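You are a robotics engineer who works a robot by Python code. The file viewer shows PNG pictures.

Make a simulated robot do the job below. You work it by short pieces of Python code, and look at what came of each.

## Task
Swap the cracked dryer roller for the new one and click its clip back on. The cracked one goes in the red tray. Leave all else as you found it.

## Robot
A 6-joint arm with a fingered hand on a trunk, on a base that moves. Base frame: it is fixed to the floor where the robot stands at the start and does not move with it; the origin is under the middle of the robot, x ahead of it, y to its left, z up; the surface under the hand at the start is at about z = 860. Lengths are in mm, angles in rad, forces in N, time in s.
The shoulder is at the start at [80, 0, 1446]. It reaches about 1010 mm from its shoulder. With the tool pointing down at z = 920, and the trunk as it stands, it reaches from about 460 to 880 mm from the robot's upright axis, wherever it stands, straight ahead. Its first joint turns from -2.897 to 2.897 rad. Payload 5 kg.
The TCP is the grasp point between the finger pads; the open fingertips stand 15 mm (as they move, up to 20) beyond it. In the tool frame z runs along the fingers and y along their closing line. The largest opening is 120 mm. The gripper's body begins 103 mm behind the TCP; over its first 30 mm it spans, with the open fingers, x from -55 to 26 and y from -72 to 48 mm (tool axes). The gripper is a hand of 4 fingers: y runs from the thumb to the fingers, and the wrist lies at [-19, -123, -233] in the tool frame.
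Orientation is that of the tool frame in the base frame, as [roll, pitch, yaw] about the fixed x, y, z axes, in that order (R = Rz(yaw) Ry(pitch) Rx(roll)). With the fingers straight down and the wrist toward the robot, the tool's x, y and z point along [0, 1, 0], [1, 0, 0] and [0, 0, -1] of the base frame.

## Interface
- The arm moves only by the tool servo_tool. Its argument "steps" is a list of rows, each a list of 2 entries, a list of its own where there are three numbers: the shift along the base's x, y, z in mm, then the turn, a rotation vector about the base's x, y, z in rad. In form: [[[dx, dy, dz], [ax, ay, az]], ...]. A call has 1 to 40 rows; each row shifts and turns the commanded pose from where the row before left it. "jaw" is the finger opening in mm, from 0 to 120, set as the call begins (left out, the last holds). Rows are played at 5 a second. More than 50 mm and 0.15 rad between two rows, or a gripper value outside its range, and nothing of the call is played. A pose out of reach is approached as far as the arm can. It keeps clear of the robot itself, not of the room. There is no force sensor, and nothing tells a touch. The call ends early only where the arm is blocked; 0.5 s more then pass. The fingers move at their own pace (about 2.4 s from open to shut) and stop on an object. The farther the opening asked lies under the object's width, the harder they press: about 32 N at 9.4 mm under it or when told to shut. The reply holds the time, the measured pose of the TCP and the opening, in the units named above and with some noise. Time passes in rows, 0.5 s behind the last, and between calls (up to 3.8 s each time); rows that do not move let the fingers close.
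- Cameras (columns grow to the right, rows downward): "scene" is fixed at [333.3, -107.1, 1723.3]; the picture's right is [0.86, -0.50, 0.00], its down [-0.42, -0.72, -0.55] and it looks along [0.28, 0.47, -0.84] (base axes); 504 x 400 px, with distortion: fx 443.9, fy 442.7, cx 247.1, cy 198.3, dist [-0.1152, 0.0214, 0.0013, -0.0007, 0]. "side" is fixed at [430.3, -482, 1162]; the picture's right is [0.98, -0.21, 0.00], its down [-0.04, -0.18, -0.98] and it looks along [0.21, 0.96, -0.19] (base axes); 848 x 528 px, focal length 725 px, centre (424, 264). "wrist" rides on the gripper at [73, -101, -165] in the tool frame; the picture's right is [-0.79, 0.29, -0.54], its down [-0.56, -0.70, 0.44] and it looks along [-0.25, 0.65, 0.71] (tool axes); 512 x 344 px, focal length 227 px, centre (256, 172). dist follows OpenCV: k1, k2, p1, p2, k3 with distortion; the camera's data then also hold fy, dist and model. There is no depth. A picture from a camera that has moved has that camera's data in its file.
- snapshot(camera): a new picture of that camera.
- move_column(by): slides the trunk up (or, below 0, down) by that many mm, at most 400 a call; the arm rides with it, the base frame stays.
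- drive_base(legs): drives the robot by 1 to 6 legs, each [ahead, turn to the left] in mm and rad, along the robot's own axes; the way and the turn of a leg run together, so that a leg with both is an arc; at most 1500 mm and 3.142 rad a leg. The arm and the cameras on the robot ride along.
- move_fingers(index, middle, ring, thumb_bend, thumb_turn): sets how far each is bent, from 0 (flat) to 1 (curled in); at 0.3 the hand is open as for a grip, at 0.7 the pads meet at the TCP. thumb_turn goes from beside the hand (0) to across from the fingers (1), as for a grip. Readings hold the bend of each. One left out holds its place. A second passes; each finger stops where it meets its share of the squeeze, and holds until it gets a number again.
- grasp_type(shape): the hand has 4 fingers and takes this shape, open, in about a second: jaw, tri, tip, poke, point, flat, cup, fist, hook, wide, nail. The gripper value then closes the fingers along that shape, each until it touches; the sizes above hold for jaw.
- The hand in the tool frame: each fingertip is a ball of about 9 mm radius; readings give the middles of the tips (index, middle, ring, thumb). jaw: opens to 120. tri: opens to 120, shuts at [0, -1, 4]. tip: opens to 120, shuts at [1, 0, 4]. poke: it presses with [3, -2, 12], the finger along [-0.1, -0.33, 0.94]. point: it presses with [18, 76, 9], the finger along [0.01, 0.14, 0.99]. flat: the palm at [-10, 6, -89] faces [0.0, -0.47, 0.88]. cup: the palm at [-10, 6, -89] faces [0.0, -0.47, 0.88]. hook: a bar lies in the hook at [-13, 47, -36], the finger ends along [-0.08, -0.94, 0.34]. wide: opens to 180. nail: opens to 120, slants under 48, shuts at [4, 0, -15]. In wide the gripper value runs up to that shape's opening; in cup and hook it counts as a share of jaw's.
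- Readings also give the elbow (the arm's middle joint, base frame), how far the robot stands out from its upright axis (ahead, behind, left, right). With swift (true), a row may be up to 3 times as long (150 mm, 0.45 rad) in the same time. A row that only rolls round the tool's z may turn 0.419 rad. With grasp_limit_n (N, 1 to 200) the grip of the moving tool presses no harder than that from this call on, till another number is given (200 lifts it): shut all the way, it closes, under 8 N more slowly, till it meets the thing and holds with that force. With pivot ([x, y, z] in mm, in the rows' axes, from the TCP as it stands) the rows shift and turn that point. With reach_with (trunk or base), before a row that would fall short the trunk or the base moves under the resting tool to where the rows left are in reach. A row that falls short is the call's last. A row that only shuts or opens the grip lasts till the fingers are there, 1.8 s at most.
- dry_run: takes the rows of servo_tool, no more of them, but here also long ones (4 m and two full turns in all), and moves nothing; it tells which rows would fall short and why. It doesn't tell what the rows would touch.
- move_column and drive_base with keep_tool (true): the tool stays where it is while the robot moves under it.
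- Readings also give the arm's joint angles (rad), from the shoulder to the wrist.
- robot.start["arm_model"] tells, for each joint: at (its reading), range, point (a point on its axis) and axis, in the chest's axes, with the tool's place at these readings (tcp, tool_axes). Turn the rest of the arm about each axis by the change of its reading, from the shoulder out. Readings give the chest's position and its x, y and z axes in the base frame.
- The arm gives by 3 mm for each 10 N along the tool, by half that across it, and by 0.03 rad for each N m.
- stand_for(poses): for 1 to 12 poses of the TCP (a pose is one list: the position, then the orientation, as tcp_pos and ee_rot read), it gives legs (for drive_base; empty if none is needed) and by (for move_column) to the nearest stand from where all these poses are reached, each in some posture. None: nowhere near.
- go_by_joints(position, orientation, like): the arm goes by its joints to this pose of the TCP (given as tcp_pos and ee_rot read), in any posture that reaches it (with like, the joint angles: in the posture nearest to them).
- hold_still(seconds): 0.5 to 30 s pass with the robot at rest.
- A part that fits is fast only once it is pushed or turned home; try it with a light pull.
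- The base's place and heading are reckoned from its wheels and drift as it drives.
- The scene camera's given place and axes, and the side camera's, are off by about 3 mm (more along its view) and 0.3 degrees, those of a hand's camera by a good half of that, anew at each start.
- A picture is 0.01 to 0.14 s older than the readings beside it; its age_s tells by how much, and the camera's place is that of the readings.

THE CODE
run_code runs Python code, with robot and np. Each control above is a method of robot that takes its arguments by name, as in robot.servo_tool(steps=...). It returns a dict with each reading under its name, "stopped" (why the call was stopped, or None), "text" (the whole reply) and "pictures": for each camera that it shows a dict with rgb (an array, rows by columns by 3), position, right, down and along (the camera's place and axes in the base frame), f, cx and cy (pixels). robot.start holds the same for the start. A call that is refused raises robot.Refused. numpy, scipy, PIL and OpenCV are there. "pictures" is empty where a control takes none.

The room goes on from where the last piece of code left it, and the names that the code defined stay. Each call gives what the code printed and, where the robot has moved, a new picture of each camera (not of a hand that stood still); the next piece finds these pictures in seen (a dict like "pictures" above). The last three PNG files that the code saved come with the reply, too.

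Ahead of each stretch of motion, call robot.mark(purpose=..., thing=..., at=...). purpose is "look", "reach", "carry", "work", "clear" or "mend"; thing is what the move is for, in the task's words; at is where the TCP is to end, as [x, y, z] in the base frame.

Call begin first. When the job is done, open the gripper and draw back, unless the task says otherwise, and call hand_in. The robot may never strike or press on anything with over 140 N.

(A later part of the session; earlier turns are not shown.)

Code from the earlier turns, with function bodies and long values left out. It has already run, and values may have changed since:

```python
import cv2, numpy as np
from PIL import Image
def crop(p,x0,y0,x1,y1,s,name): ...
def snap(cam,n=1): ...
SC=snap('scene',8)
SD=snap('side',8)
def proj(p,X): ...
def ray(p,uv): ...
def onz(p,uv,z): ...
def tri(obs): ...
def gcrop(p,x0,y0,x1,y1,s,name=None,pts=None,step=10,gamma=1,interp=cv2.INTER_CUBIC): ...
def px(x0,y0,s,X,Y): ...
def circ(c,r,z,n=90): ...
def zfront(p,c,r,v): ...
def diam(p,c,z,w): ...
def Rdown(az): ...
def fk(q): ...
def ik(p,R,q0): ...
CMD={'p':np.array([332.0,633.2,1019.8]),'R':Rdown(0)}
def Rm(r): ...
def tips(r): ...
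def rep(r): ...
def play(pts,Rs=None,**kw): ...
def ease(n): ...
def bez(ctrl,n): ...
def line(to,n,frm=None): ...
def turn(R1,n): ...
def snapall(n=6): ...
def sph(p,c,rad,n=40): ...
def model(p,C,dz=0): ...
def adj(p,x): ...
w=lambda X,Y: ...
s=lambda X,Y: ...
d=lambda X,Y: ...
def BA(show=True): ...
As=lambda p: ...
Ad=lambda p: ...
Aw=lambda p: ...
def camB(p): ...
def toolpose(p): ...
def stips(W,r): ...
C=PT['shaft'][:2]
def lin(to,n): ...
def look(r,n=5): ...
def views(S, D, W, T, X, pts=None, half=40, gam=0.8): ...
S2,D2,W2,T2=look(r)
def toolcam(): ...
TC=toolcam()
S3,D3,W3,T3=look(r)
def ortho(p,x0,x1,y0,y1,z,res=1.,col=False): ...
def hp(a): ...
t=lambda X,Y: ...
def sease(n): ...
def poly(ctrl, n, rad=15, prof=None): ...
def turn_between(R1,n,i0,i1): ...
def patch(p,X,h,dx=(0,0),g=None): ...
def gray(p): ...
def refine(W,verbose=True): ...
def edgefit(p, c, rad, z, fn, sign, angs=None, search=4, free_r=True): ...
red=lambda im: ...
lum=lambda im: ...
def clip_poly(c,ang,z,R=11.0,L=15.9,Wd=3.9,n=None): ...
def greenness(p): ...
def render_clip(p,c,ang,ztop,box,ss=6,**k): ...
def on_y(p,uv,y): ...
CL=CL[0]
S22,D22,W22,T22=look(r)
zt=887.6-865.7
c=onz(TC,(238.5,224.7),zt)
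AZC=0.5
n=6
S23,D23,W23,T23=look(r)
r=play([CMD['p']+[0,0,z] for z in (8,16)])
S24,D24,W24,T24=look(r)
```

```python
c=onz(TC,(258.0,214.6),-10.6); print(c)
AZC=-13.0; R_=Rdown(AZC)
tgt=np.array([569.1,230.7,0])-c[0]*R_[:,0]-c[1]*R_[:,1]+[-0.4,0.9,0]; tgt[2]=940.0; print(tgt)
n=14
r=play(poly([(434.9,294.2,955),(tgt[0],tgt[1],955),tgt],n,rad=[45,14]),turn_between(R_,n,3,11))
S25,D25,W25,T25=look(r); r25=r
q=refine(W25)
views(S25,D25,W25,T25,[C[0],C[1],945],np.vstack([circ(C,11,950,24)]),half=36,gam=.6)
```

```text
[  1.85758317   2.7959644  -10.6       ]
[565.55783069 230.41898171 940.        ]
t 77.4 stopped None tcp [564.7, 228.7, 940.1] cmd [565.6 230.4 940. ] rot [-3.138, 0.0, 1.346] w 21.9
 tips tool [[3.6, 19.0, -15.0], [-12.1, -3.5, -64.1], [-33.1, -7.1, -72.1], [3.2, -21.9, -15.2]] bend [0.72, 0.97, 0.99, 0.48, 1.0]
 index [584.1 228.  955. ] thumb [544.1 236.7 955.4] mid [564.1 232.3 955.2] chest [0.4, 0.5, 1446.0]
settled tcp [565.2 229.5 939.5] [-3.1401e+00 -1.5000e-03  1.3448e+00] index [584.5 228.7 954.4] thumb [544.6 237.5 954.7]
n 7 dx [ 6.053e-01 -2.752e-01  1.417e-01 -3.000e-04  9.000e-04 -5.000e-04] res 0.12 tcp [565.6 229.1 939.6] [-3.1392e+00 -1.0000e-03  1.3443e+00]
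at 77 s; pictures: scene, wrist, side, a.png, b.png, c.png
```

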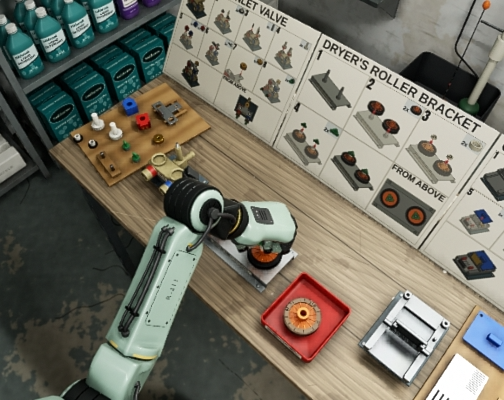

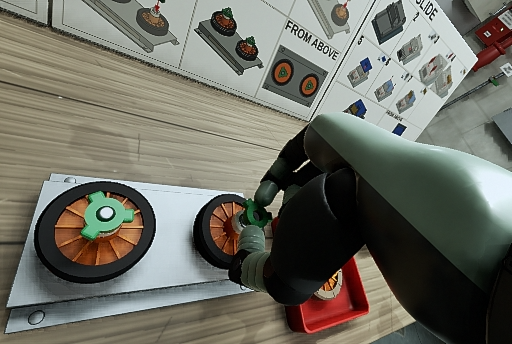

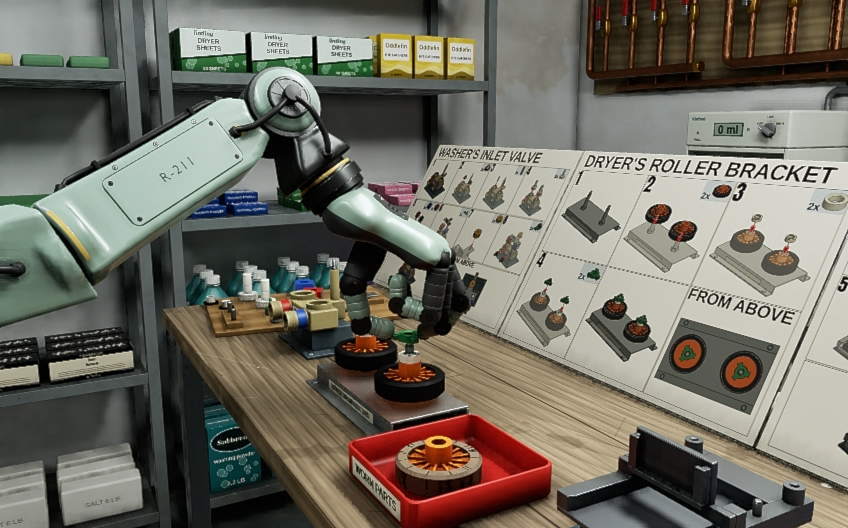

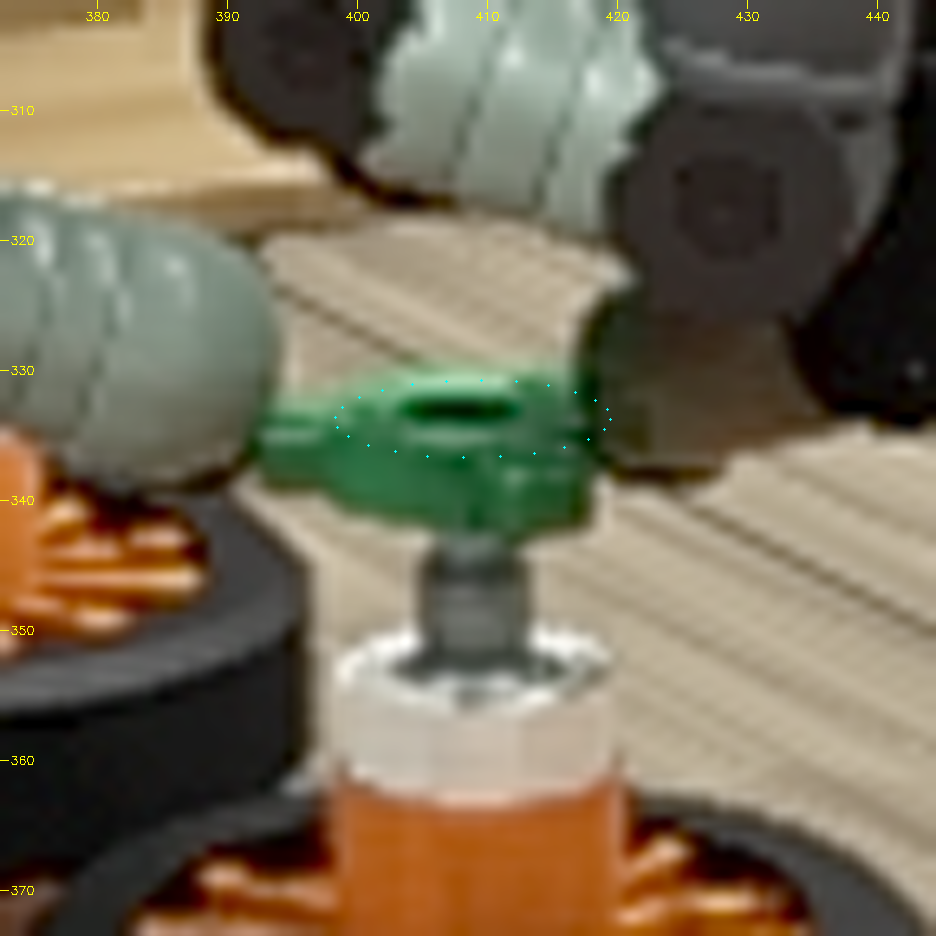

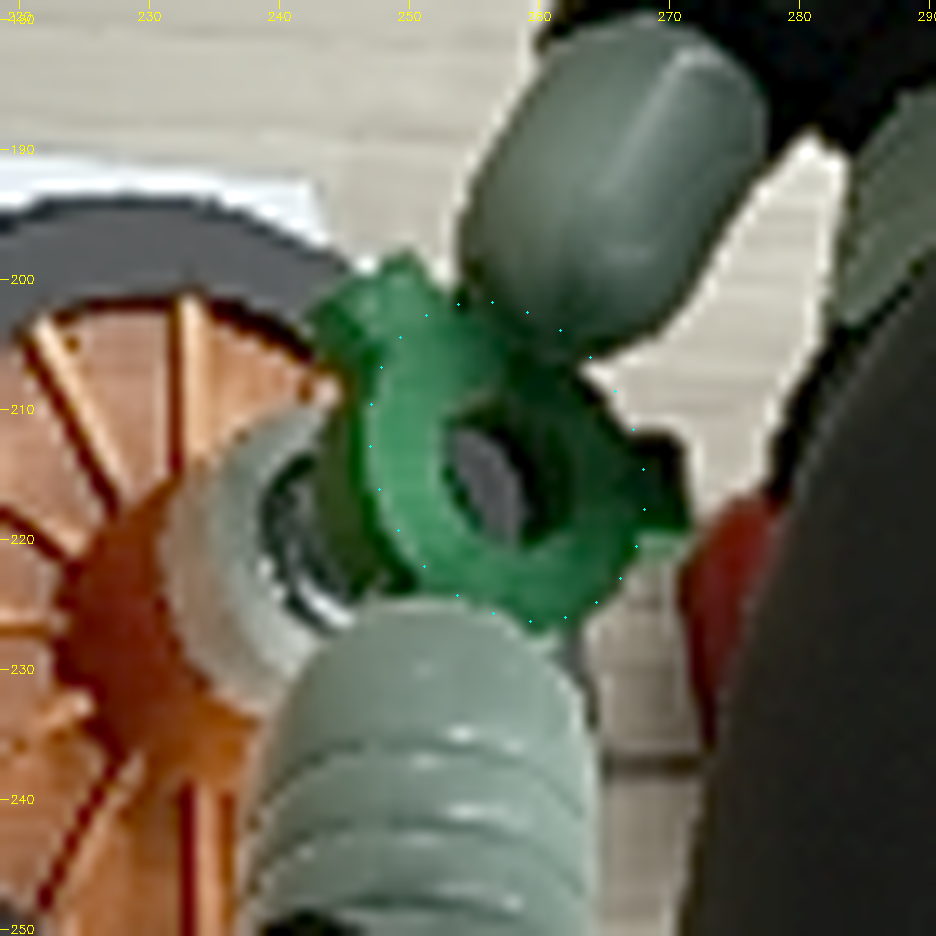

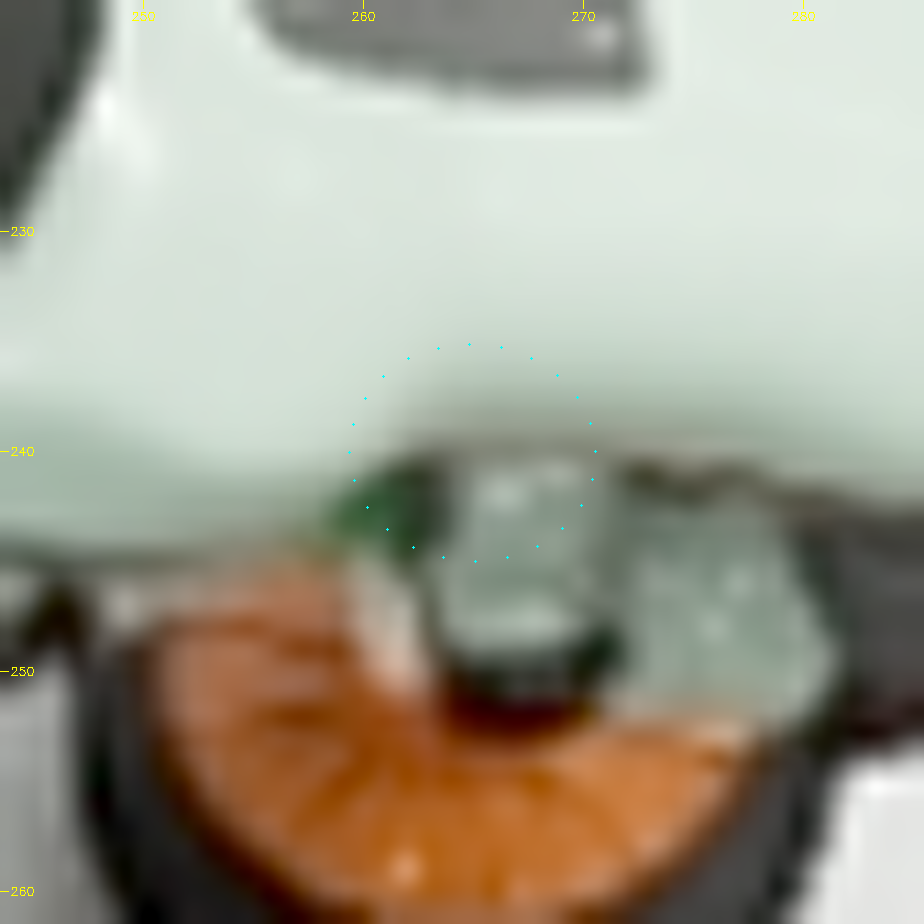

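```python
X,e=tri([(Ad(D25),(407.8,333.1)),(q,(257.6,214.7))]); print(X,e)
print('bore',edgefit(q,X,5,X[2],lambda im:im[...,1]-im[...,0],1,angs=np.r_[np.arange(70,260,5)],search=2))
print('roller',edgefit(q,C,27,908.3,red,-1,angs=np.arange(20,150,3),search=3))
print('spacer',edgefit(q,C,11.2,930.1,lum,-1,angs=np.arange(50,160,3),search=2,free_r=False))
q2=refine(W2,False); q3=refine(W3,False)
print('first clip',edgefit(q2,C,5,937.5,lambda im:im[...,1]-im[...,0],1,search=2), edgefit(q3,C,5,937.8,lambda im:im[...,1]-im[...,0],1,search=2))
```

```text
[568.05590761 231.01426381 950.67423933] [array([ 0.1 , -0.01]), array([-0.06,  0.15])]
bore (array([568.42, 230.94]), np.float64(5.33), 0.08, 38)
roller (array([568.92, 232.36]), np.float64(25.43), 0.15, 44)
spacer (array([569.91, 232.01]), 11.2, 0.35, 27)
first clip (array([568.98, 231.  ]), np.float64(5.24), 0.1, 90) (array([569.78, 230.06]), np.float64(5.3), 0.1, 90)
at 77 s; pictures: none, as the robot has not moved
```

```python
robot.mark(purpose='work',thing='clip',at=[566.5,230.2,925])
r=play([(566.5,230.2,939)]+line((566.5,230.2,928.5),6,frm=(566.5,230.2,939)))
S26,D26,W26,T26=look(r); r26=r
views(S26,D26,W26,T26,[C[0],C[1],935],np.vstack([circ(C,11,937.5,24)]),half=36,gam=.6)
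```

```text
t 79.0 stopped None tcp [565.6, 229.8, 928.6] cmd [566.5 230.2 928.5] rot [-3.138, 0.0, 1.346] w 21.9
 tips tool [[3.6, 19.0, -15.0], [-12.1, -3.5, -64.1], [-33.1, -7.1, -72.1], [3.2, -21.9, -15.2]] bend [0.72, 0.97, 0.99, 0.48, 1.0]
 index [585.  229.1 943.5] thumb [545.  237.8 943.9] mid [565.  233.4 943.7] chest [0.3, 0.4, 1446.0]
settled tcp [566.1 227.7 928.7] [-3.1405e+00 -3.0000e-04  1.3446e+00] index [585.4 227.  943.7] thumb [545.5 235.8 943.9]
at 79 s; pictures: scene, wrist, side, a.png, b.png, c.png
```

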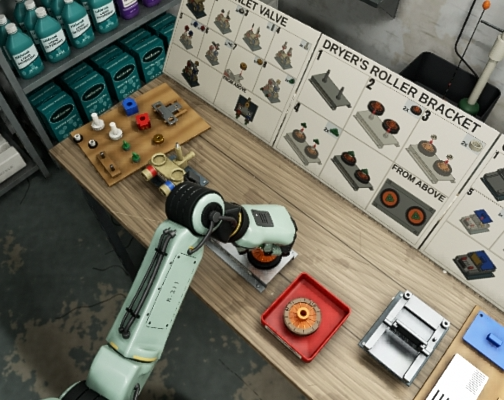

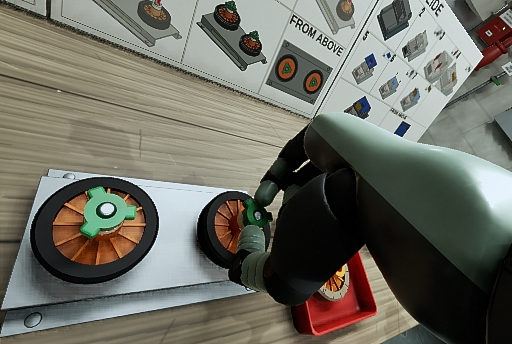

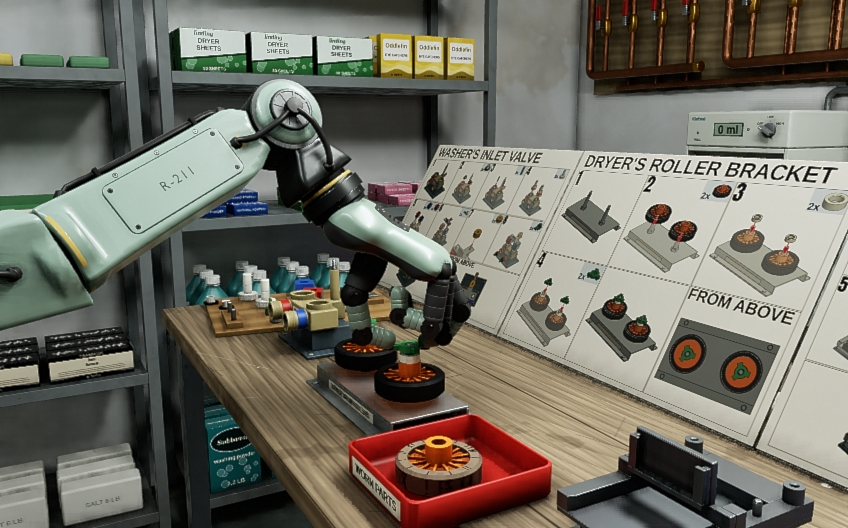

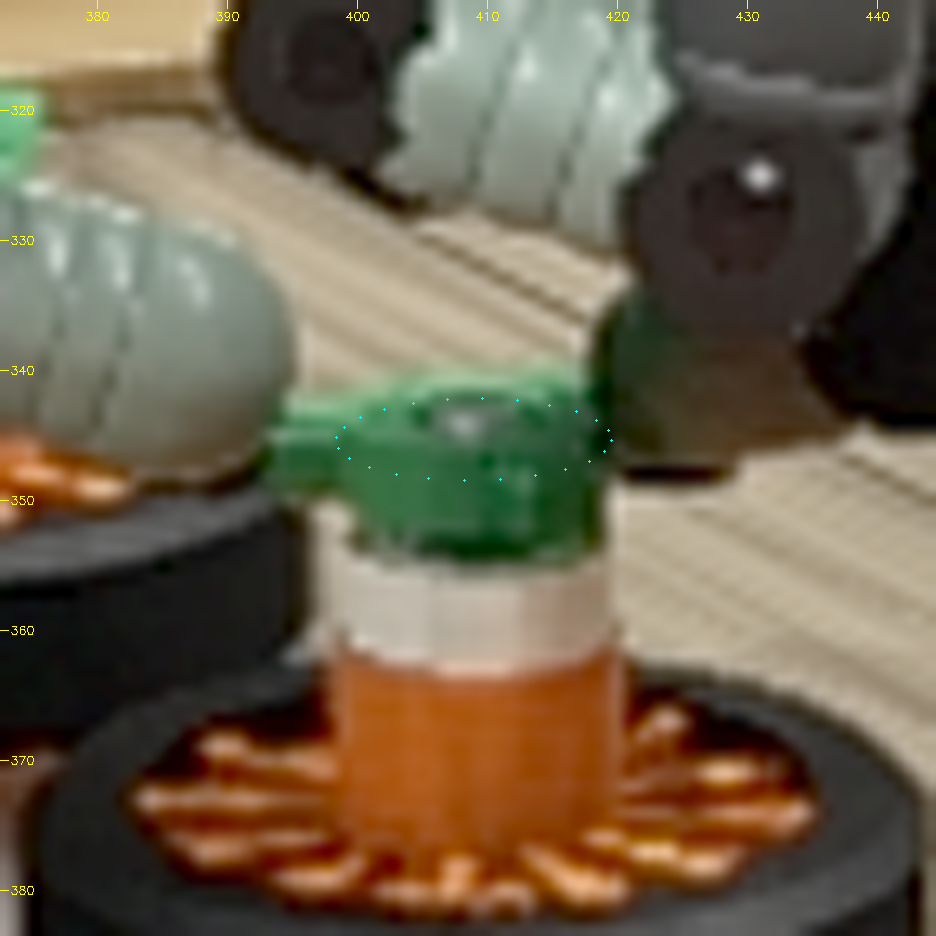

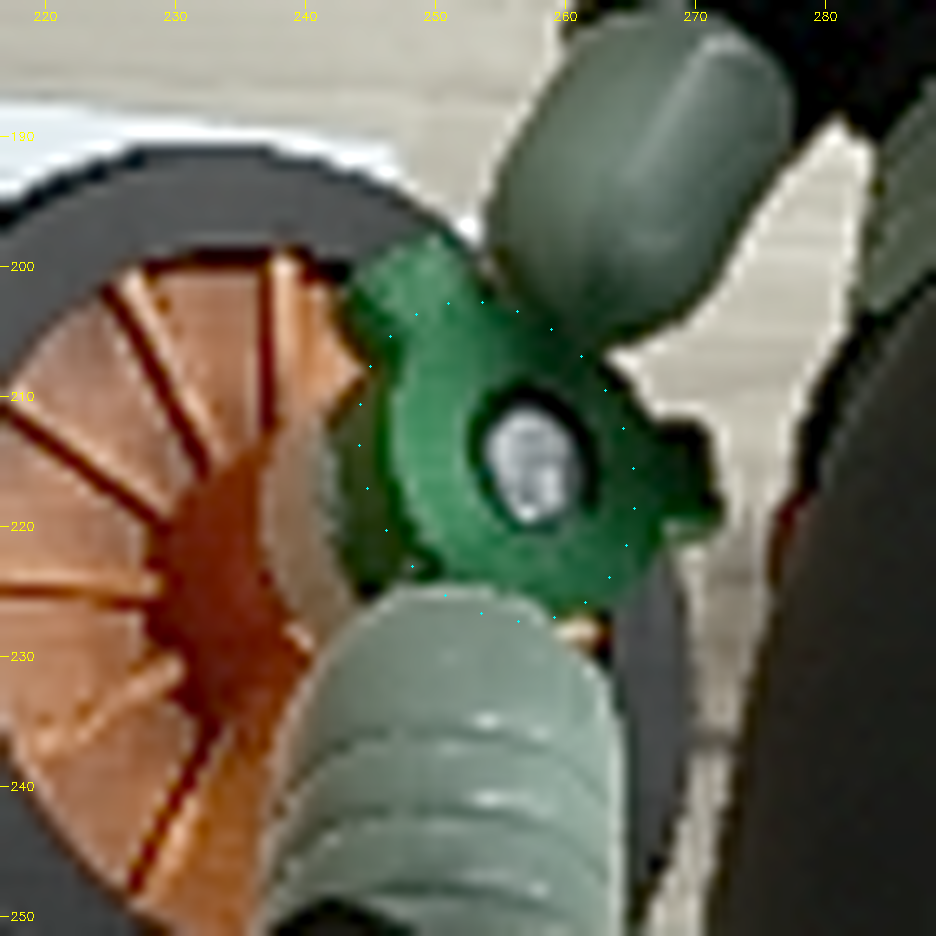

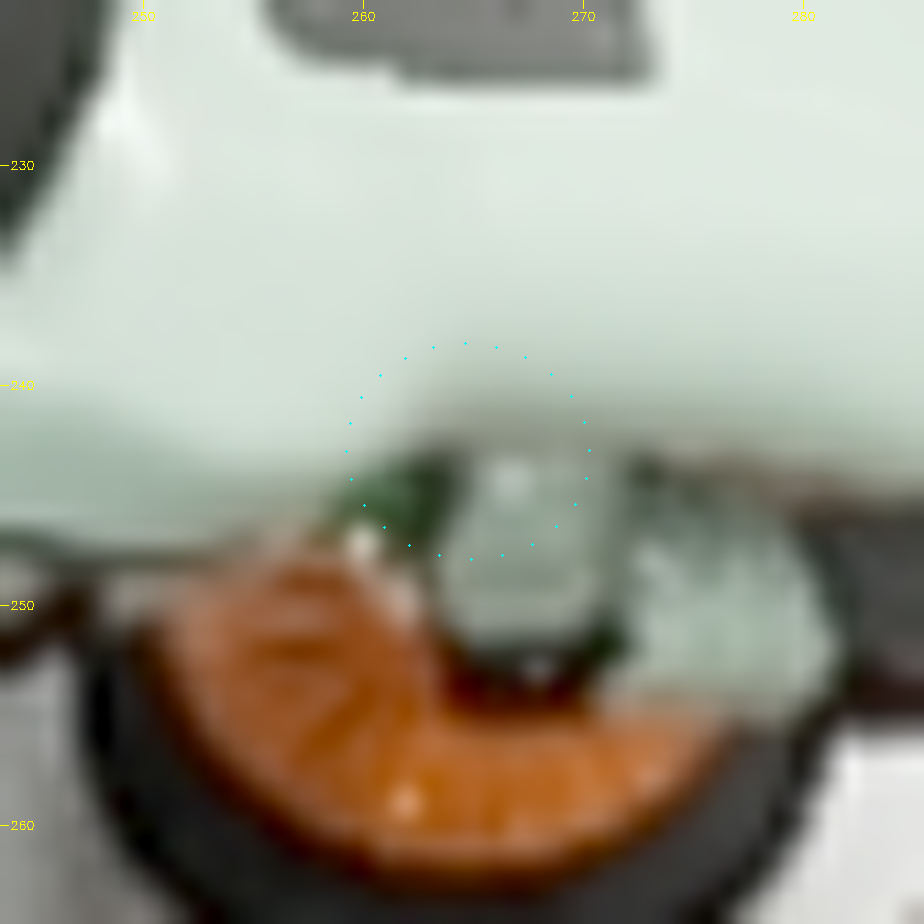

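```python
r=play(line((566.5,230.4,922.8),4))
S27,D27,W27,T27=look(r); r27=r
views(S27,D27,W27,T27,[C[0],C[1],935],np.vstack([circ(C,11,937.5,24)]),half=36,gam=.6)
gcrop(Ad(SD),373,311,445,383,13,'c.png',pts=proj(Ad(SD),circ(C,11,937.5,24)),gamma=.6)
```

```text
t 80.3 stopped None tcp [565.8, 230.6, 925.6] cmd [566.5 230.4 922.8] rot [-3.139, -0.002, 1.346] w 21.8
 tips tool [[3.6, 19.0, -15.0], [-12.8, -4.0, -65.2], [-33.0, -5.7, -74.3], [3.0, -22.3, -17.2]] bend [0.72, 0.98, 1.0, 0.48, 1.0]
 index [585.2 229.8 940.6] thumb [544.8 238.5 942.9] mid [565.  234.1 941.7] chest [0.6, -1.4, 1446.2]
settled tcp [566.2 228.4 925.1] [ 3.1392e+00 -2.7000e-03  1.3421e+00] index [585.5 227.6 940.1] thumb [545.1 236.3 942.2]
at 80 s; pictures: scene, wrist, side, a.png, b.png, c.png
```

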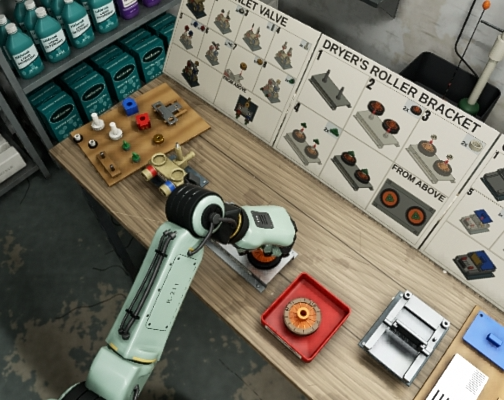

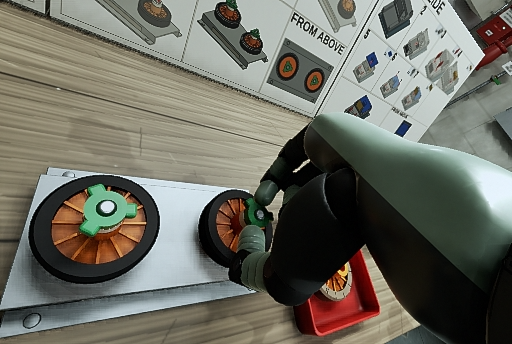

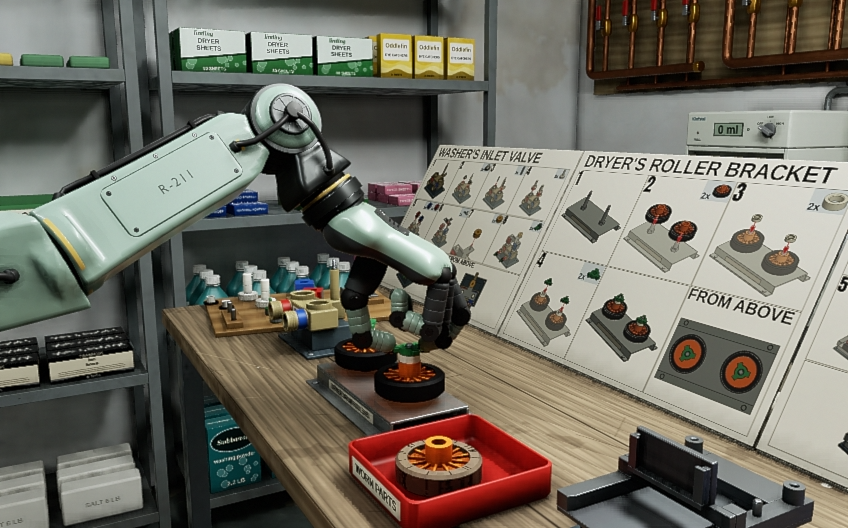

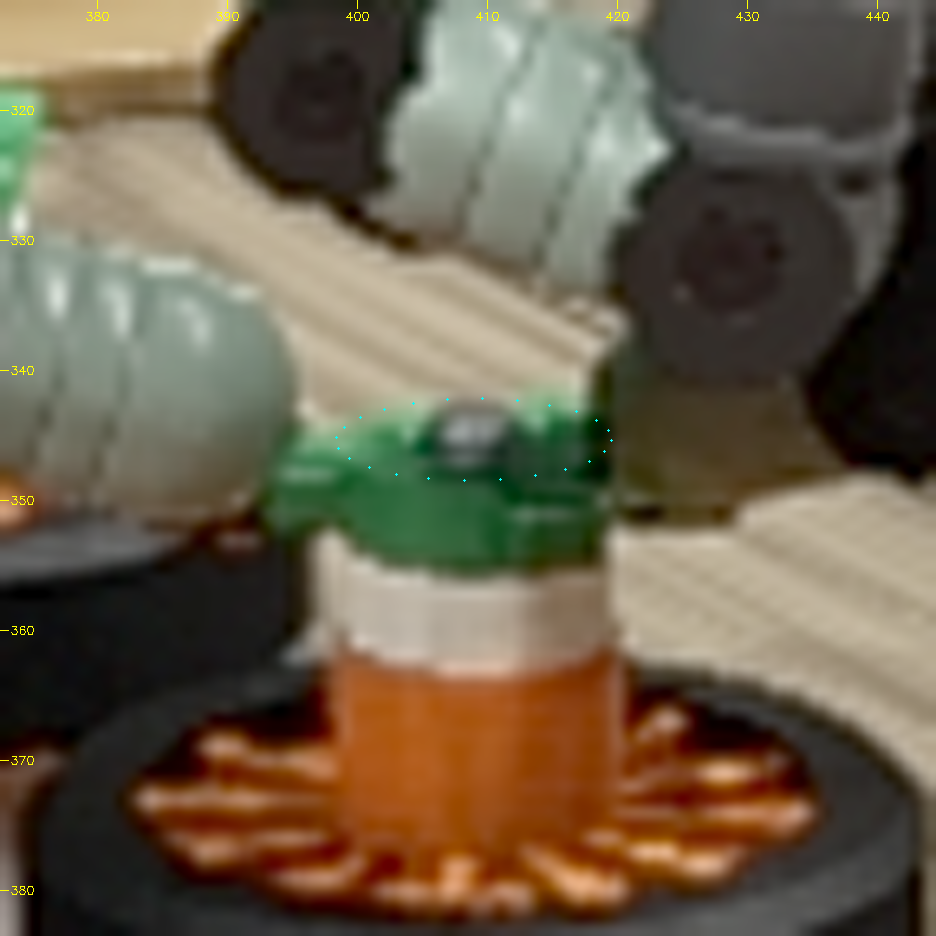

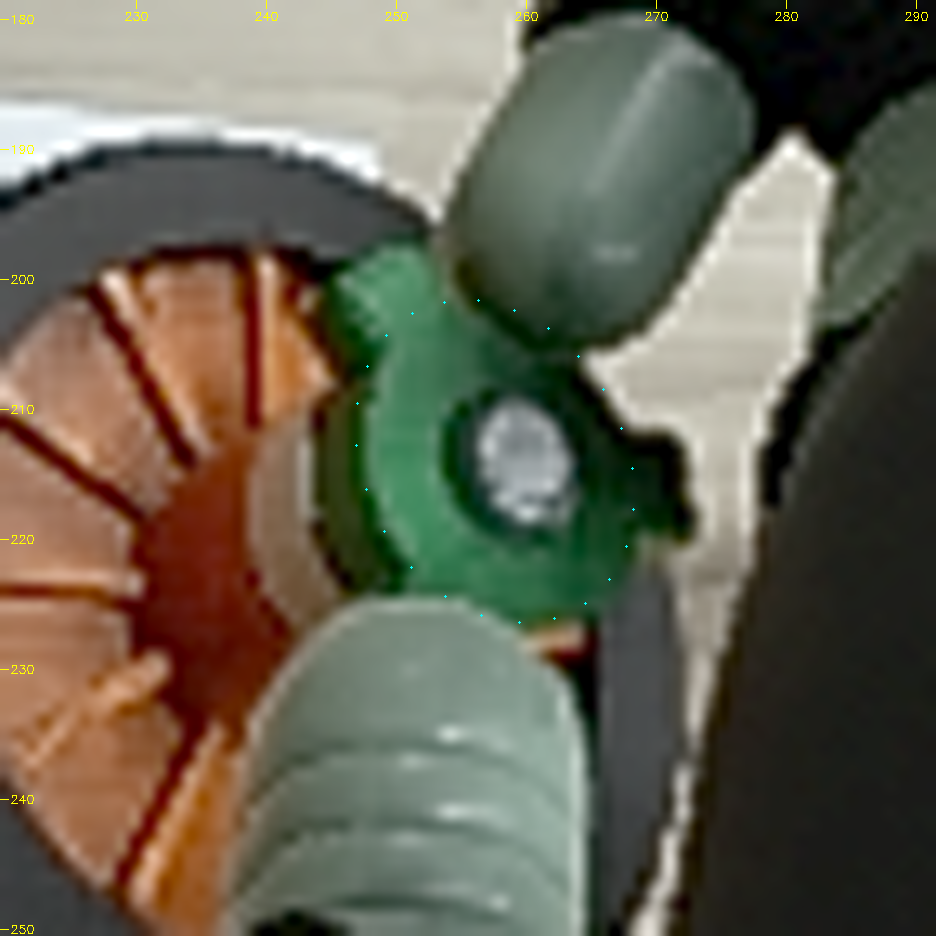

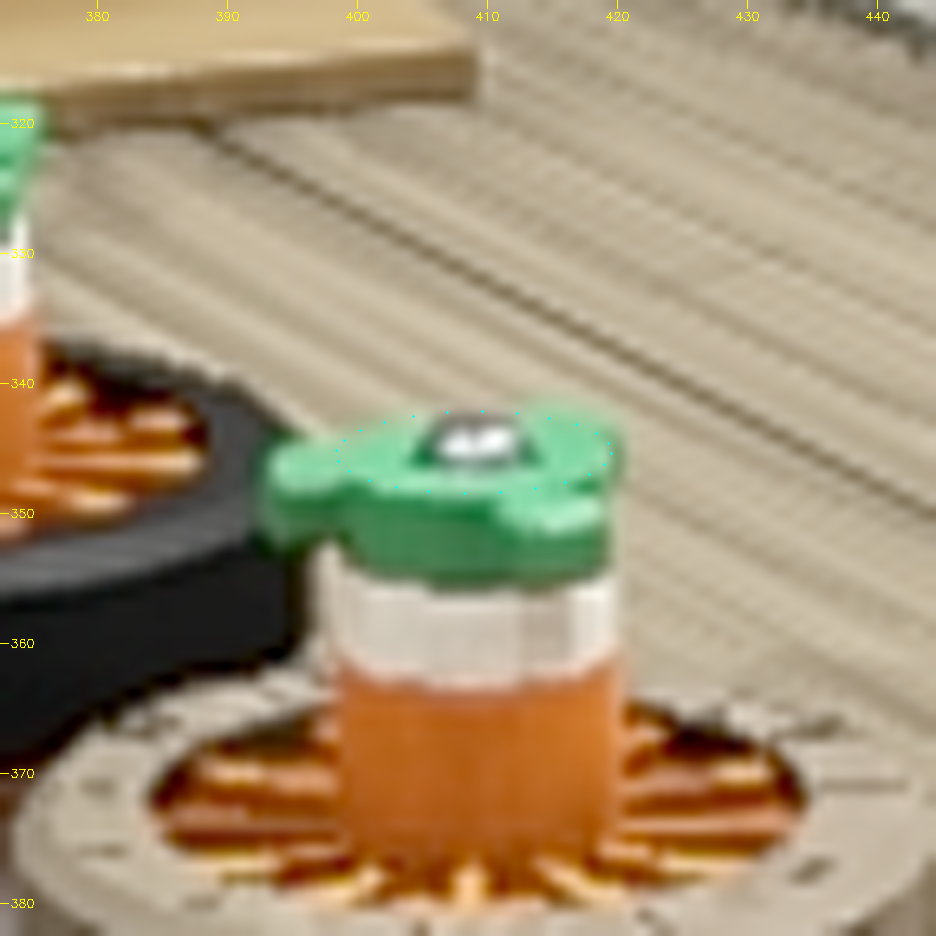

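```python
r=play(line((566.5,230.3,928.5),3))
S28,D28,W28,T28=look(r); r28=r
ims=[gcrop(Ad(d_),385,328,435,368,12,pts=proj(Ad(d_),circ(C,11,937.5,24)),gamma=.6) for d_ in (SD,D26,D27,D28)]
Image.fromarray(np.vstack([np.hstack(ims[:2]),np.hstack(ims[2:])])).save('a.png')
ims=[gcrop(w_,232,190,282,235,10,gamma=.6) for w_ in (W26,W27,W28)]
Image.fromarray(np.hstack(ims)).save('b.png')
```

```text
t 81.4 stopped None tcp [566.1, 229.3, 927.9] cmd [566.5 230.3 928.5] rot [-3.136, 0.0, 1.346] w 21.8
 tips tool [[3.6, 19.0, -15.0], [-12.3, -4.1, -67.0], [-33.1, -6.1, -76.3], [2.8, -21.7, -16.4]] bend [0.72, 0.99, 1.0, 0.48, 1.0]
 index [585.5 228.6 942.8] thumb [545.7 236.8 944.4] mid [565.6 232.7 943.6] chest [1.1, -0.0, 1445.7]
settled tcp [566.6 229.8 927.9] [-3.1379 -0.0033  1.3443] index [586.  229.  942.8] thumb [546.2 237.3 944.4]
at 81 s; pictures: scene, wrist, side, a.png, b.png
```

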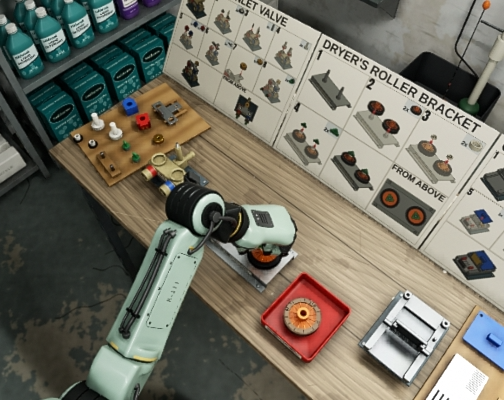

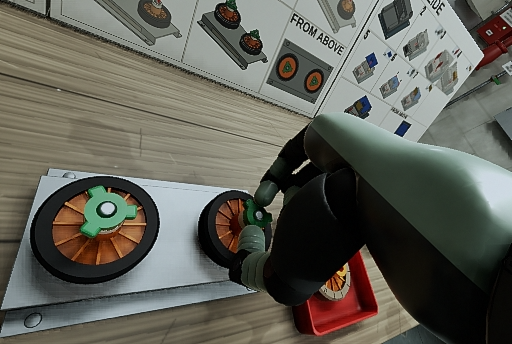

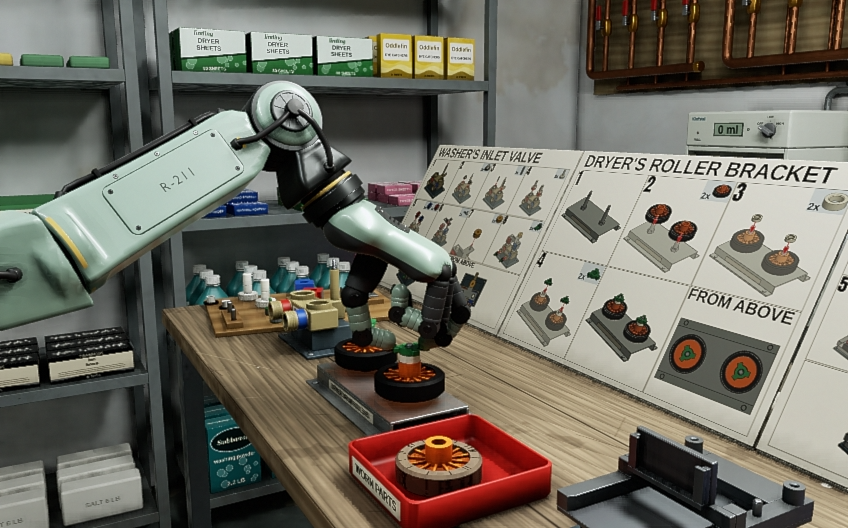

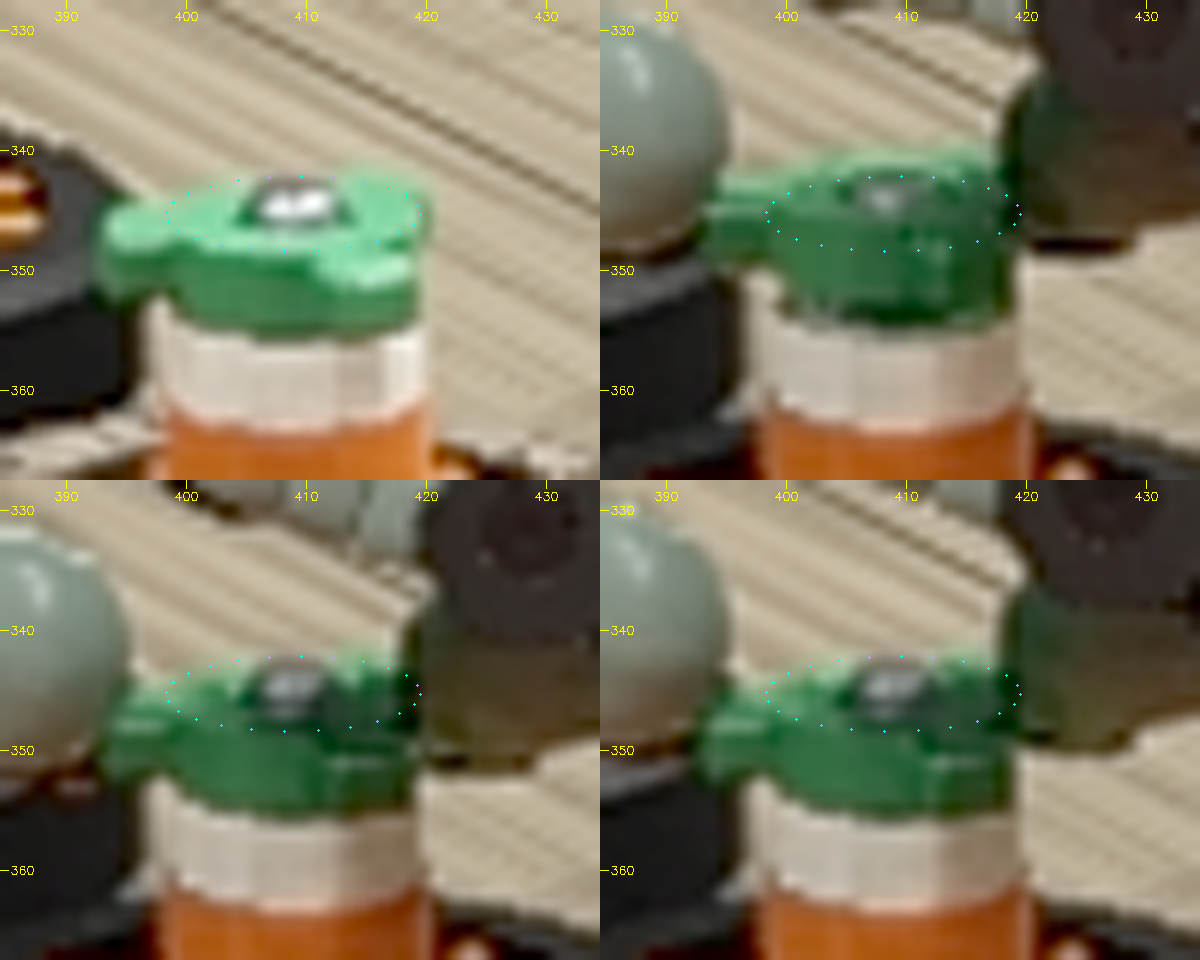

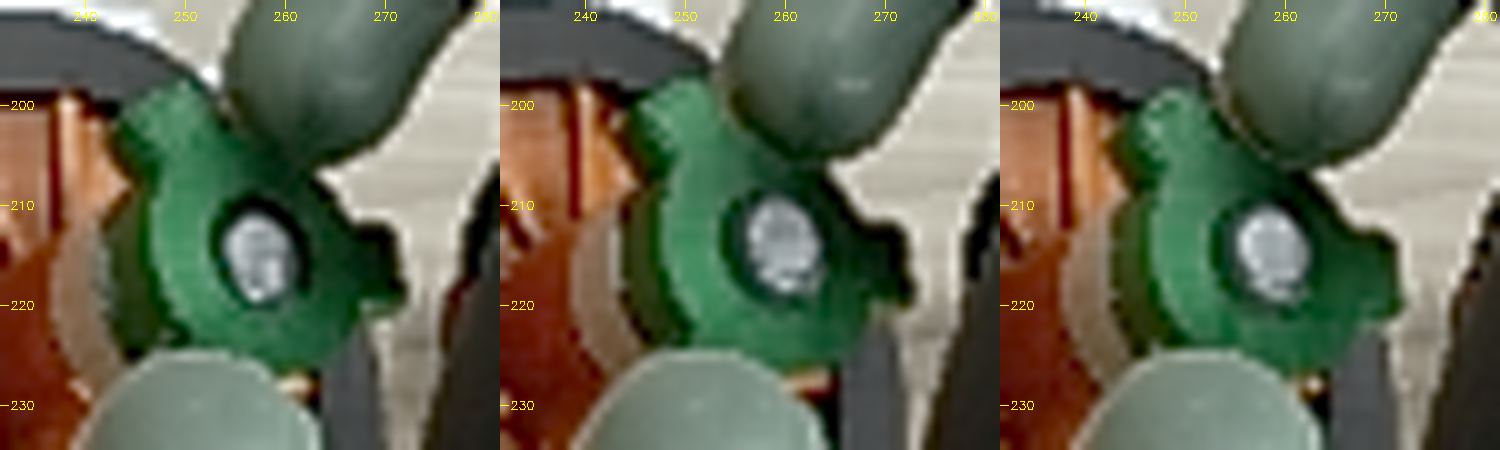

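```python
robot.mark(purpose='clear',thing='clip',at=[480,300,1030])
p0=CMD['p'].copy()
r=play([p0-[0,0,1.2],p0-[0,0,1.2],p0+[0,0,3],p0+[0,0,14],p0+[0,0,32]],jaw=42)
r=play(bez([(566,232,1025),(480,300,1030)],8),jaw=120)
S29,D29,W29,T29=look(r,8); r29=r
ims=[gcrop(d_,365,328,455,410,7,gamma=.8) for d_ in (SD,D29)]
Image.fromarray(np.hstack(ims)).save('a.png')
ims=[gcrop(s_,190,175,360,370,4) for s_ in (SC,S29)]
Image.fromarray(np.hstack(ims)).save('b.png')
ims=[gcrop(d_,388,335,428,368,16,gamma=.8) for d_ in (SD,D29)]
Image.fromarray(np.hstack(ims)).save('c.png')
```

```text
t 82.9 stopped None tcp [564.7, 230.6, 960.3] cmd [566.5 230.3 960.5] rot [-3.139, 0.0, 1.346] w 41.5
 tips tool [[3.1, 30.7, -15.4], [-11.1, -3.6, -56.1], [-32.7, -7.2, -66.1], [2.9, -31.8, -15.7]] bend [0.66, 0.93, 0.95, 0.47, 1.0]
 index [595.4 226.8 975.6] thumb [534.4 240.5 976.1] mid [564.9 233.6 975.9] chest [-0.4, 0.3, 1446.2]
t 84.9 stopped None tcp [478.5, 299.0, 1030.0] cmd [ 480.  300. 1030.] rot [3.139, 0.0, 1.345] w 114.3
 tips tool [[0.3, 65.8, 3.3], [-11.1, -3.6, -56.1], [-32.7, -7.2, -66.1], [0.4, -70.5, 2.1]] bend [0.31, 0.93, 0.95, 0.27, 0.97]
 index [ 542.7  284.6 1026.9] thumb [ 409.9  315.2 1027.7] mid [ 476.3  299.9 1027.3] chest [-0.4, 0.3, 1446.2]
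settled tcp [ 479.9  298.6 1030.4] [ 3.1362 -0.0034  1.3418] index [ 544.   283.9 1027.5] thumb [ 411.3  315.  1027.9]
at 85 s; pictures: scene, wrist, side, a.png, b.png, c.png
```

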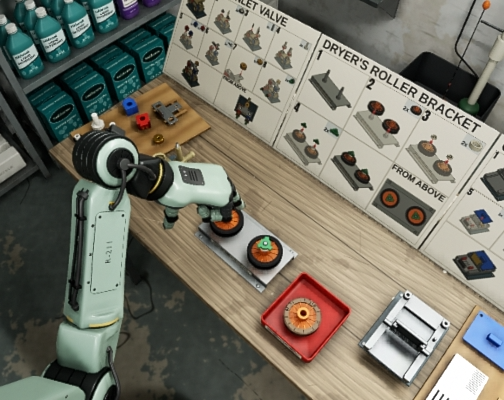

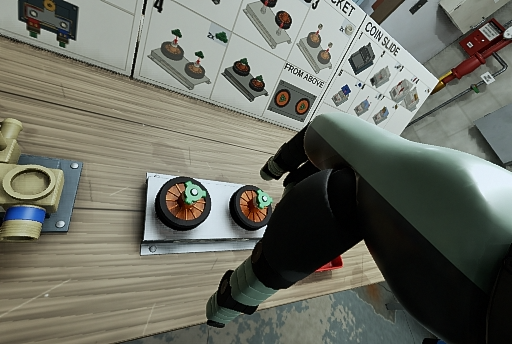

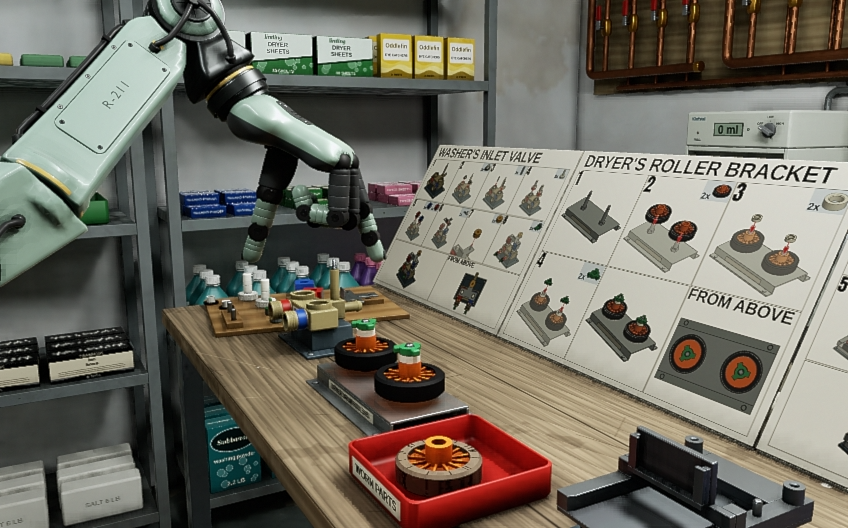

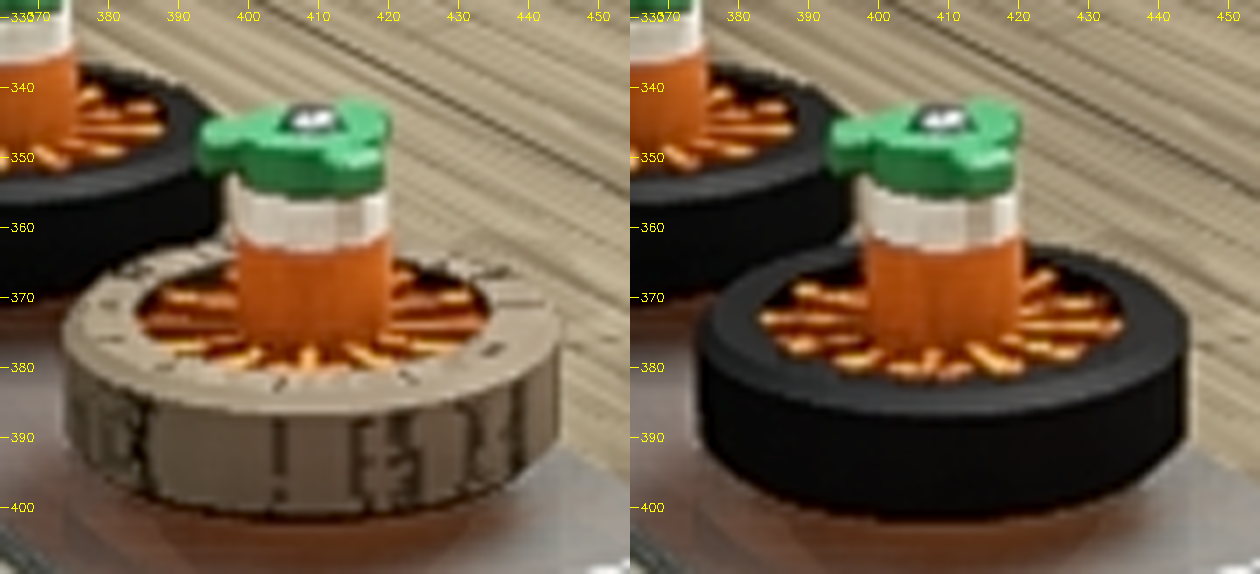

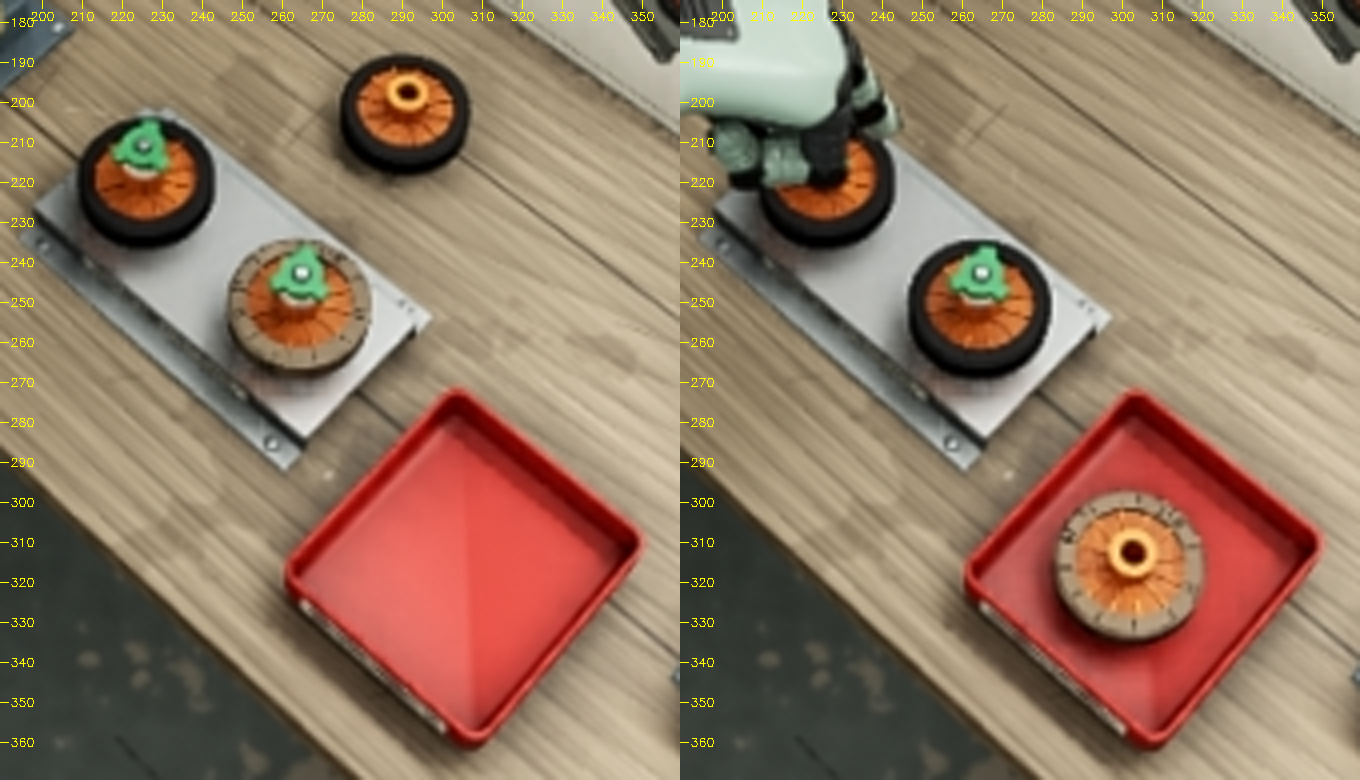

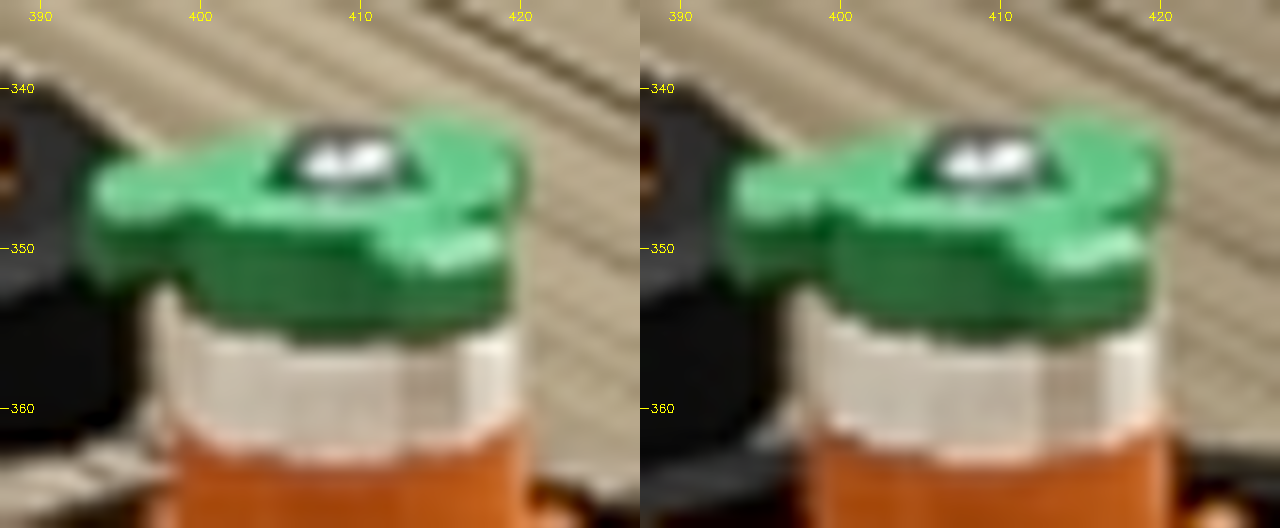

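Request:
hand_in()

```text
Handed in.
```

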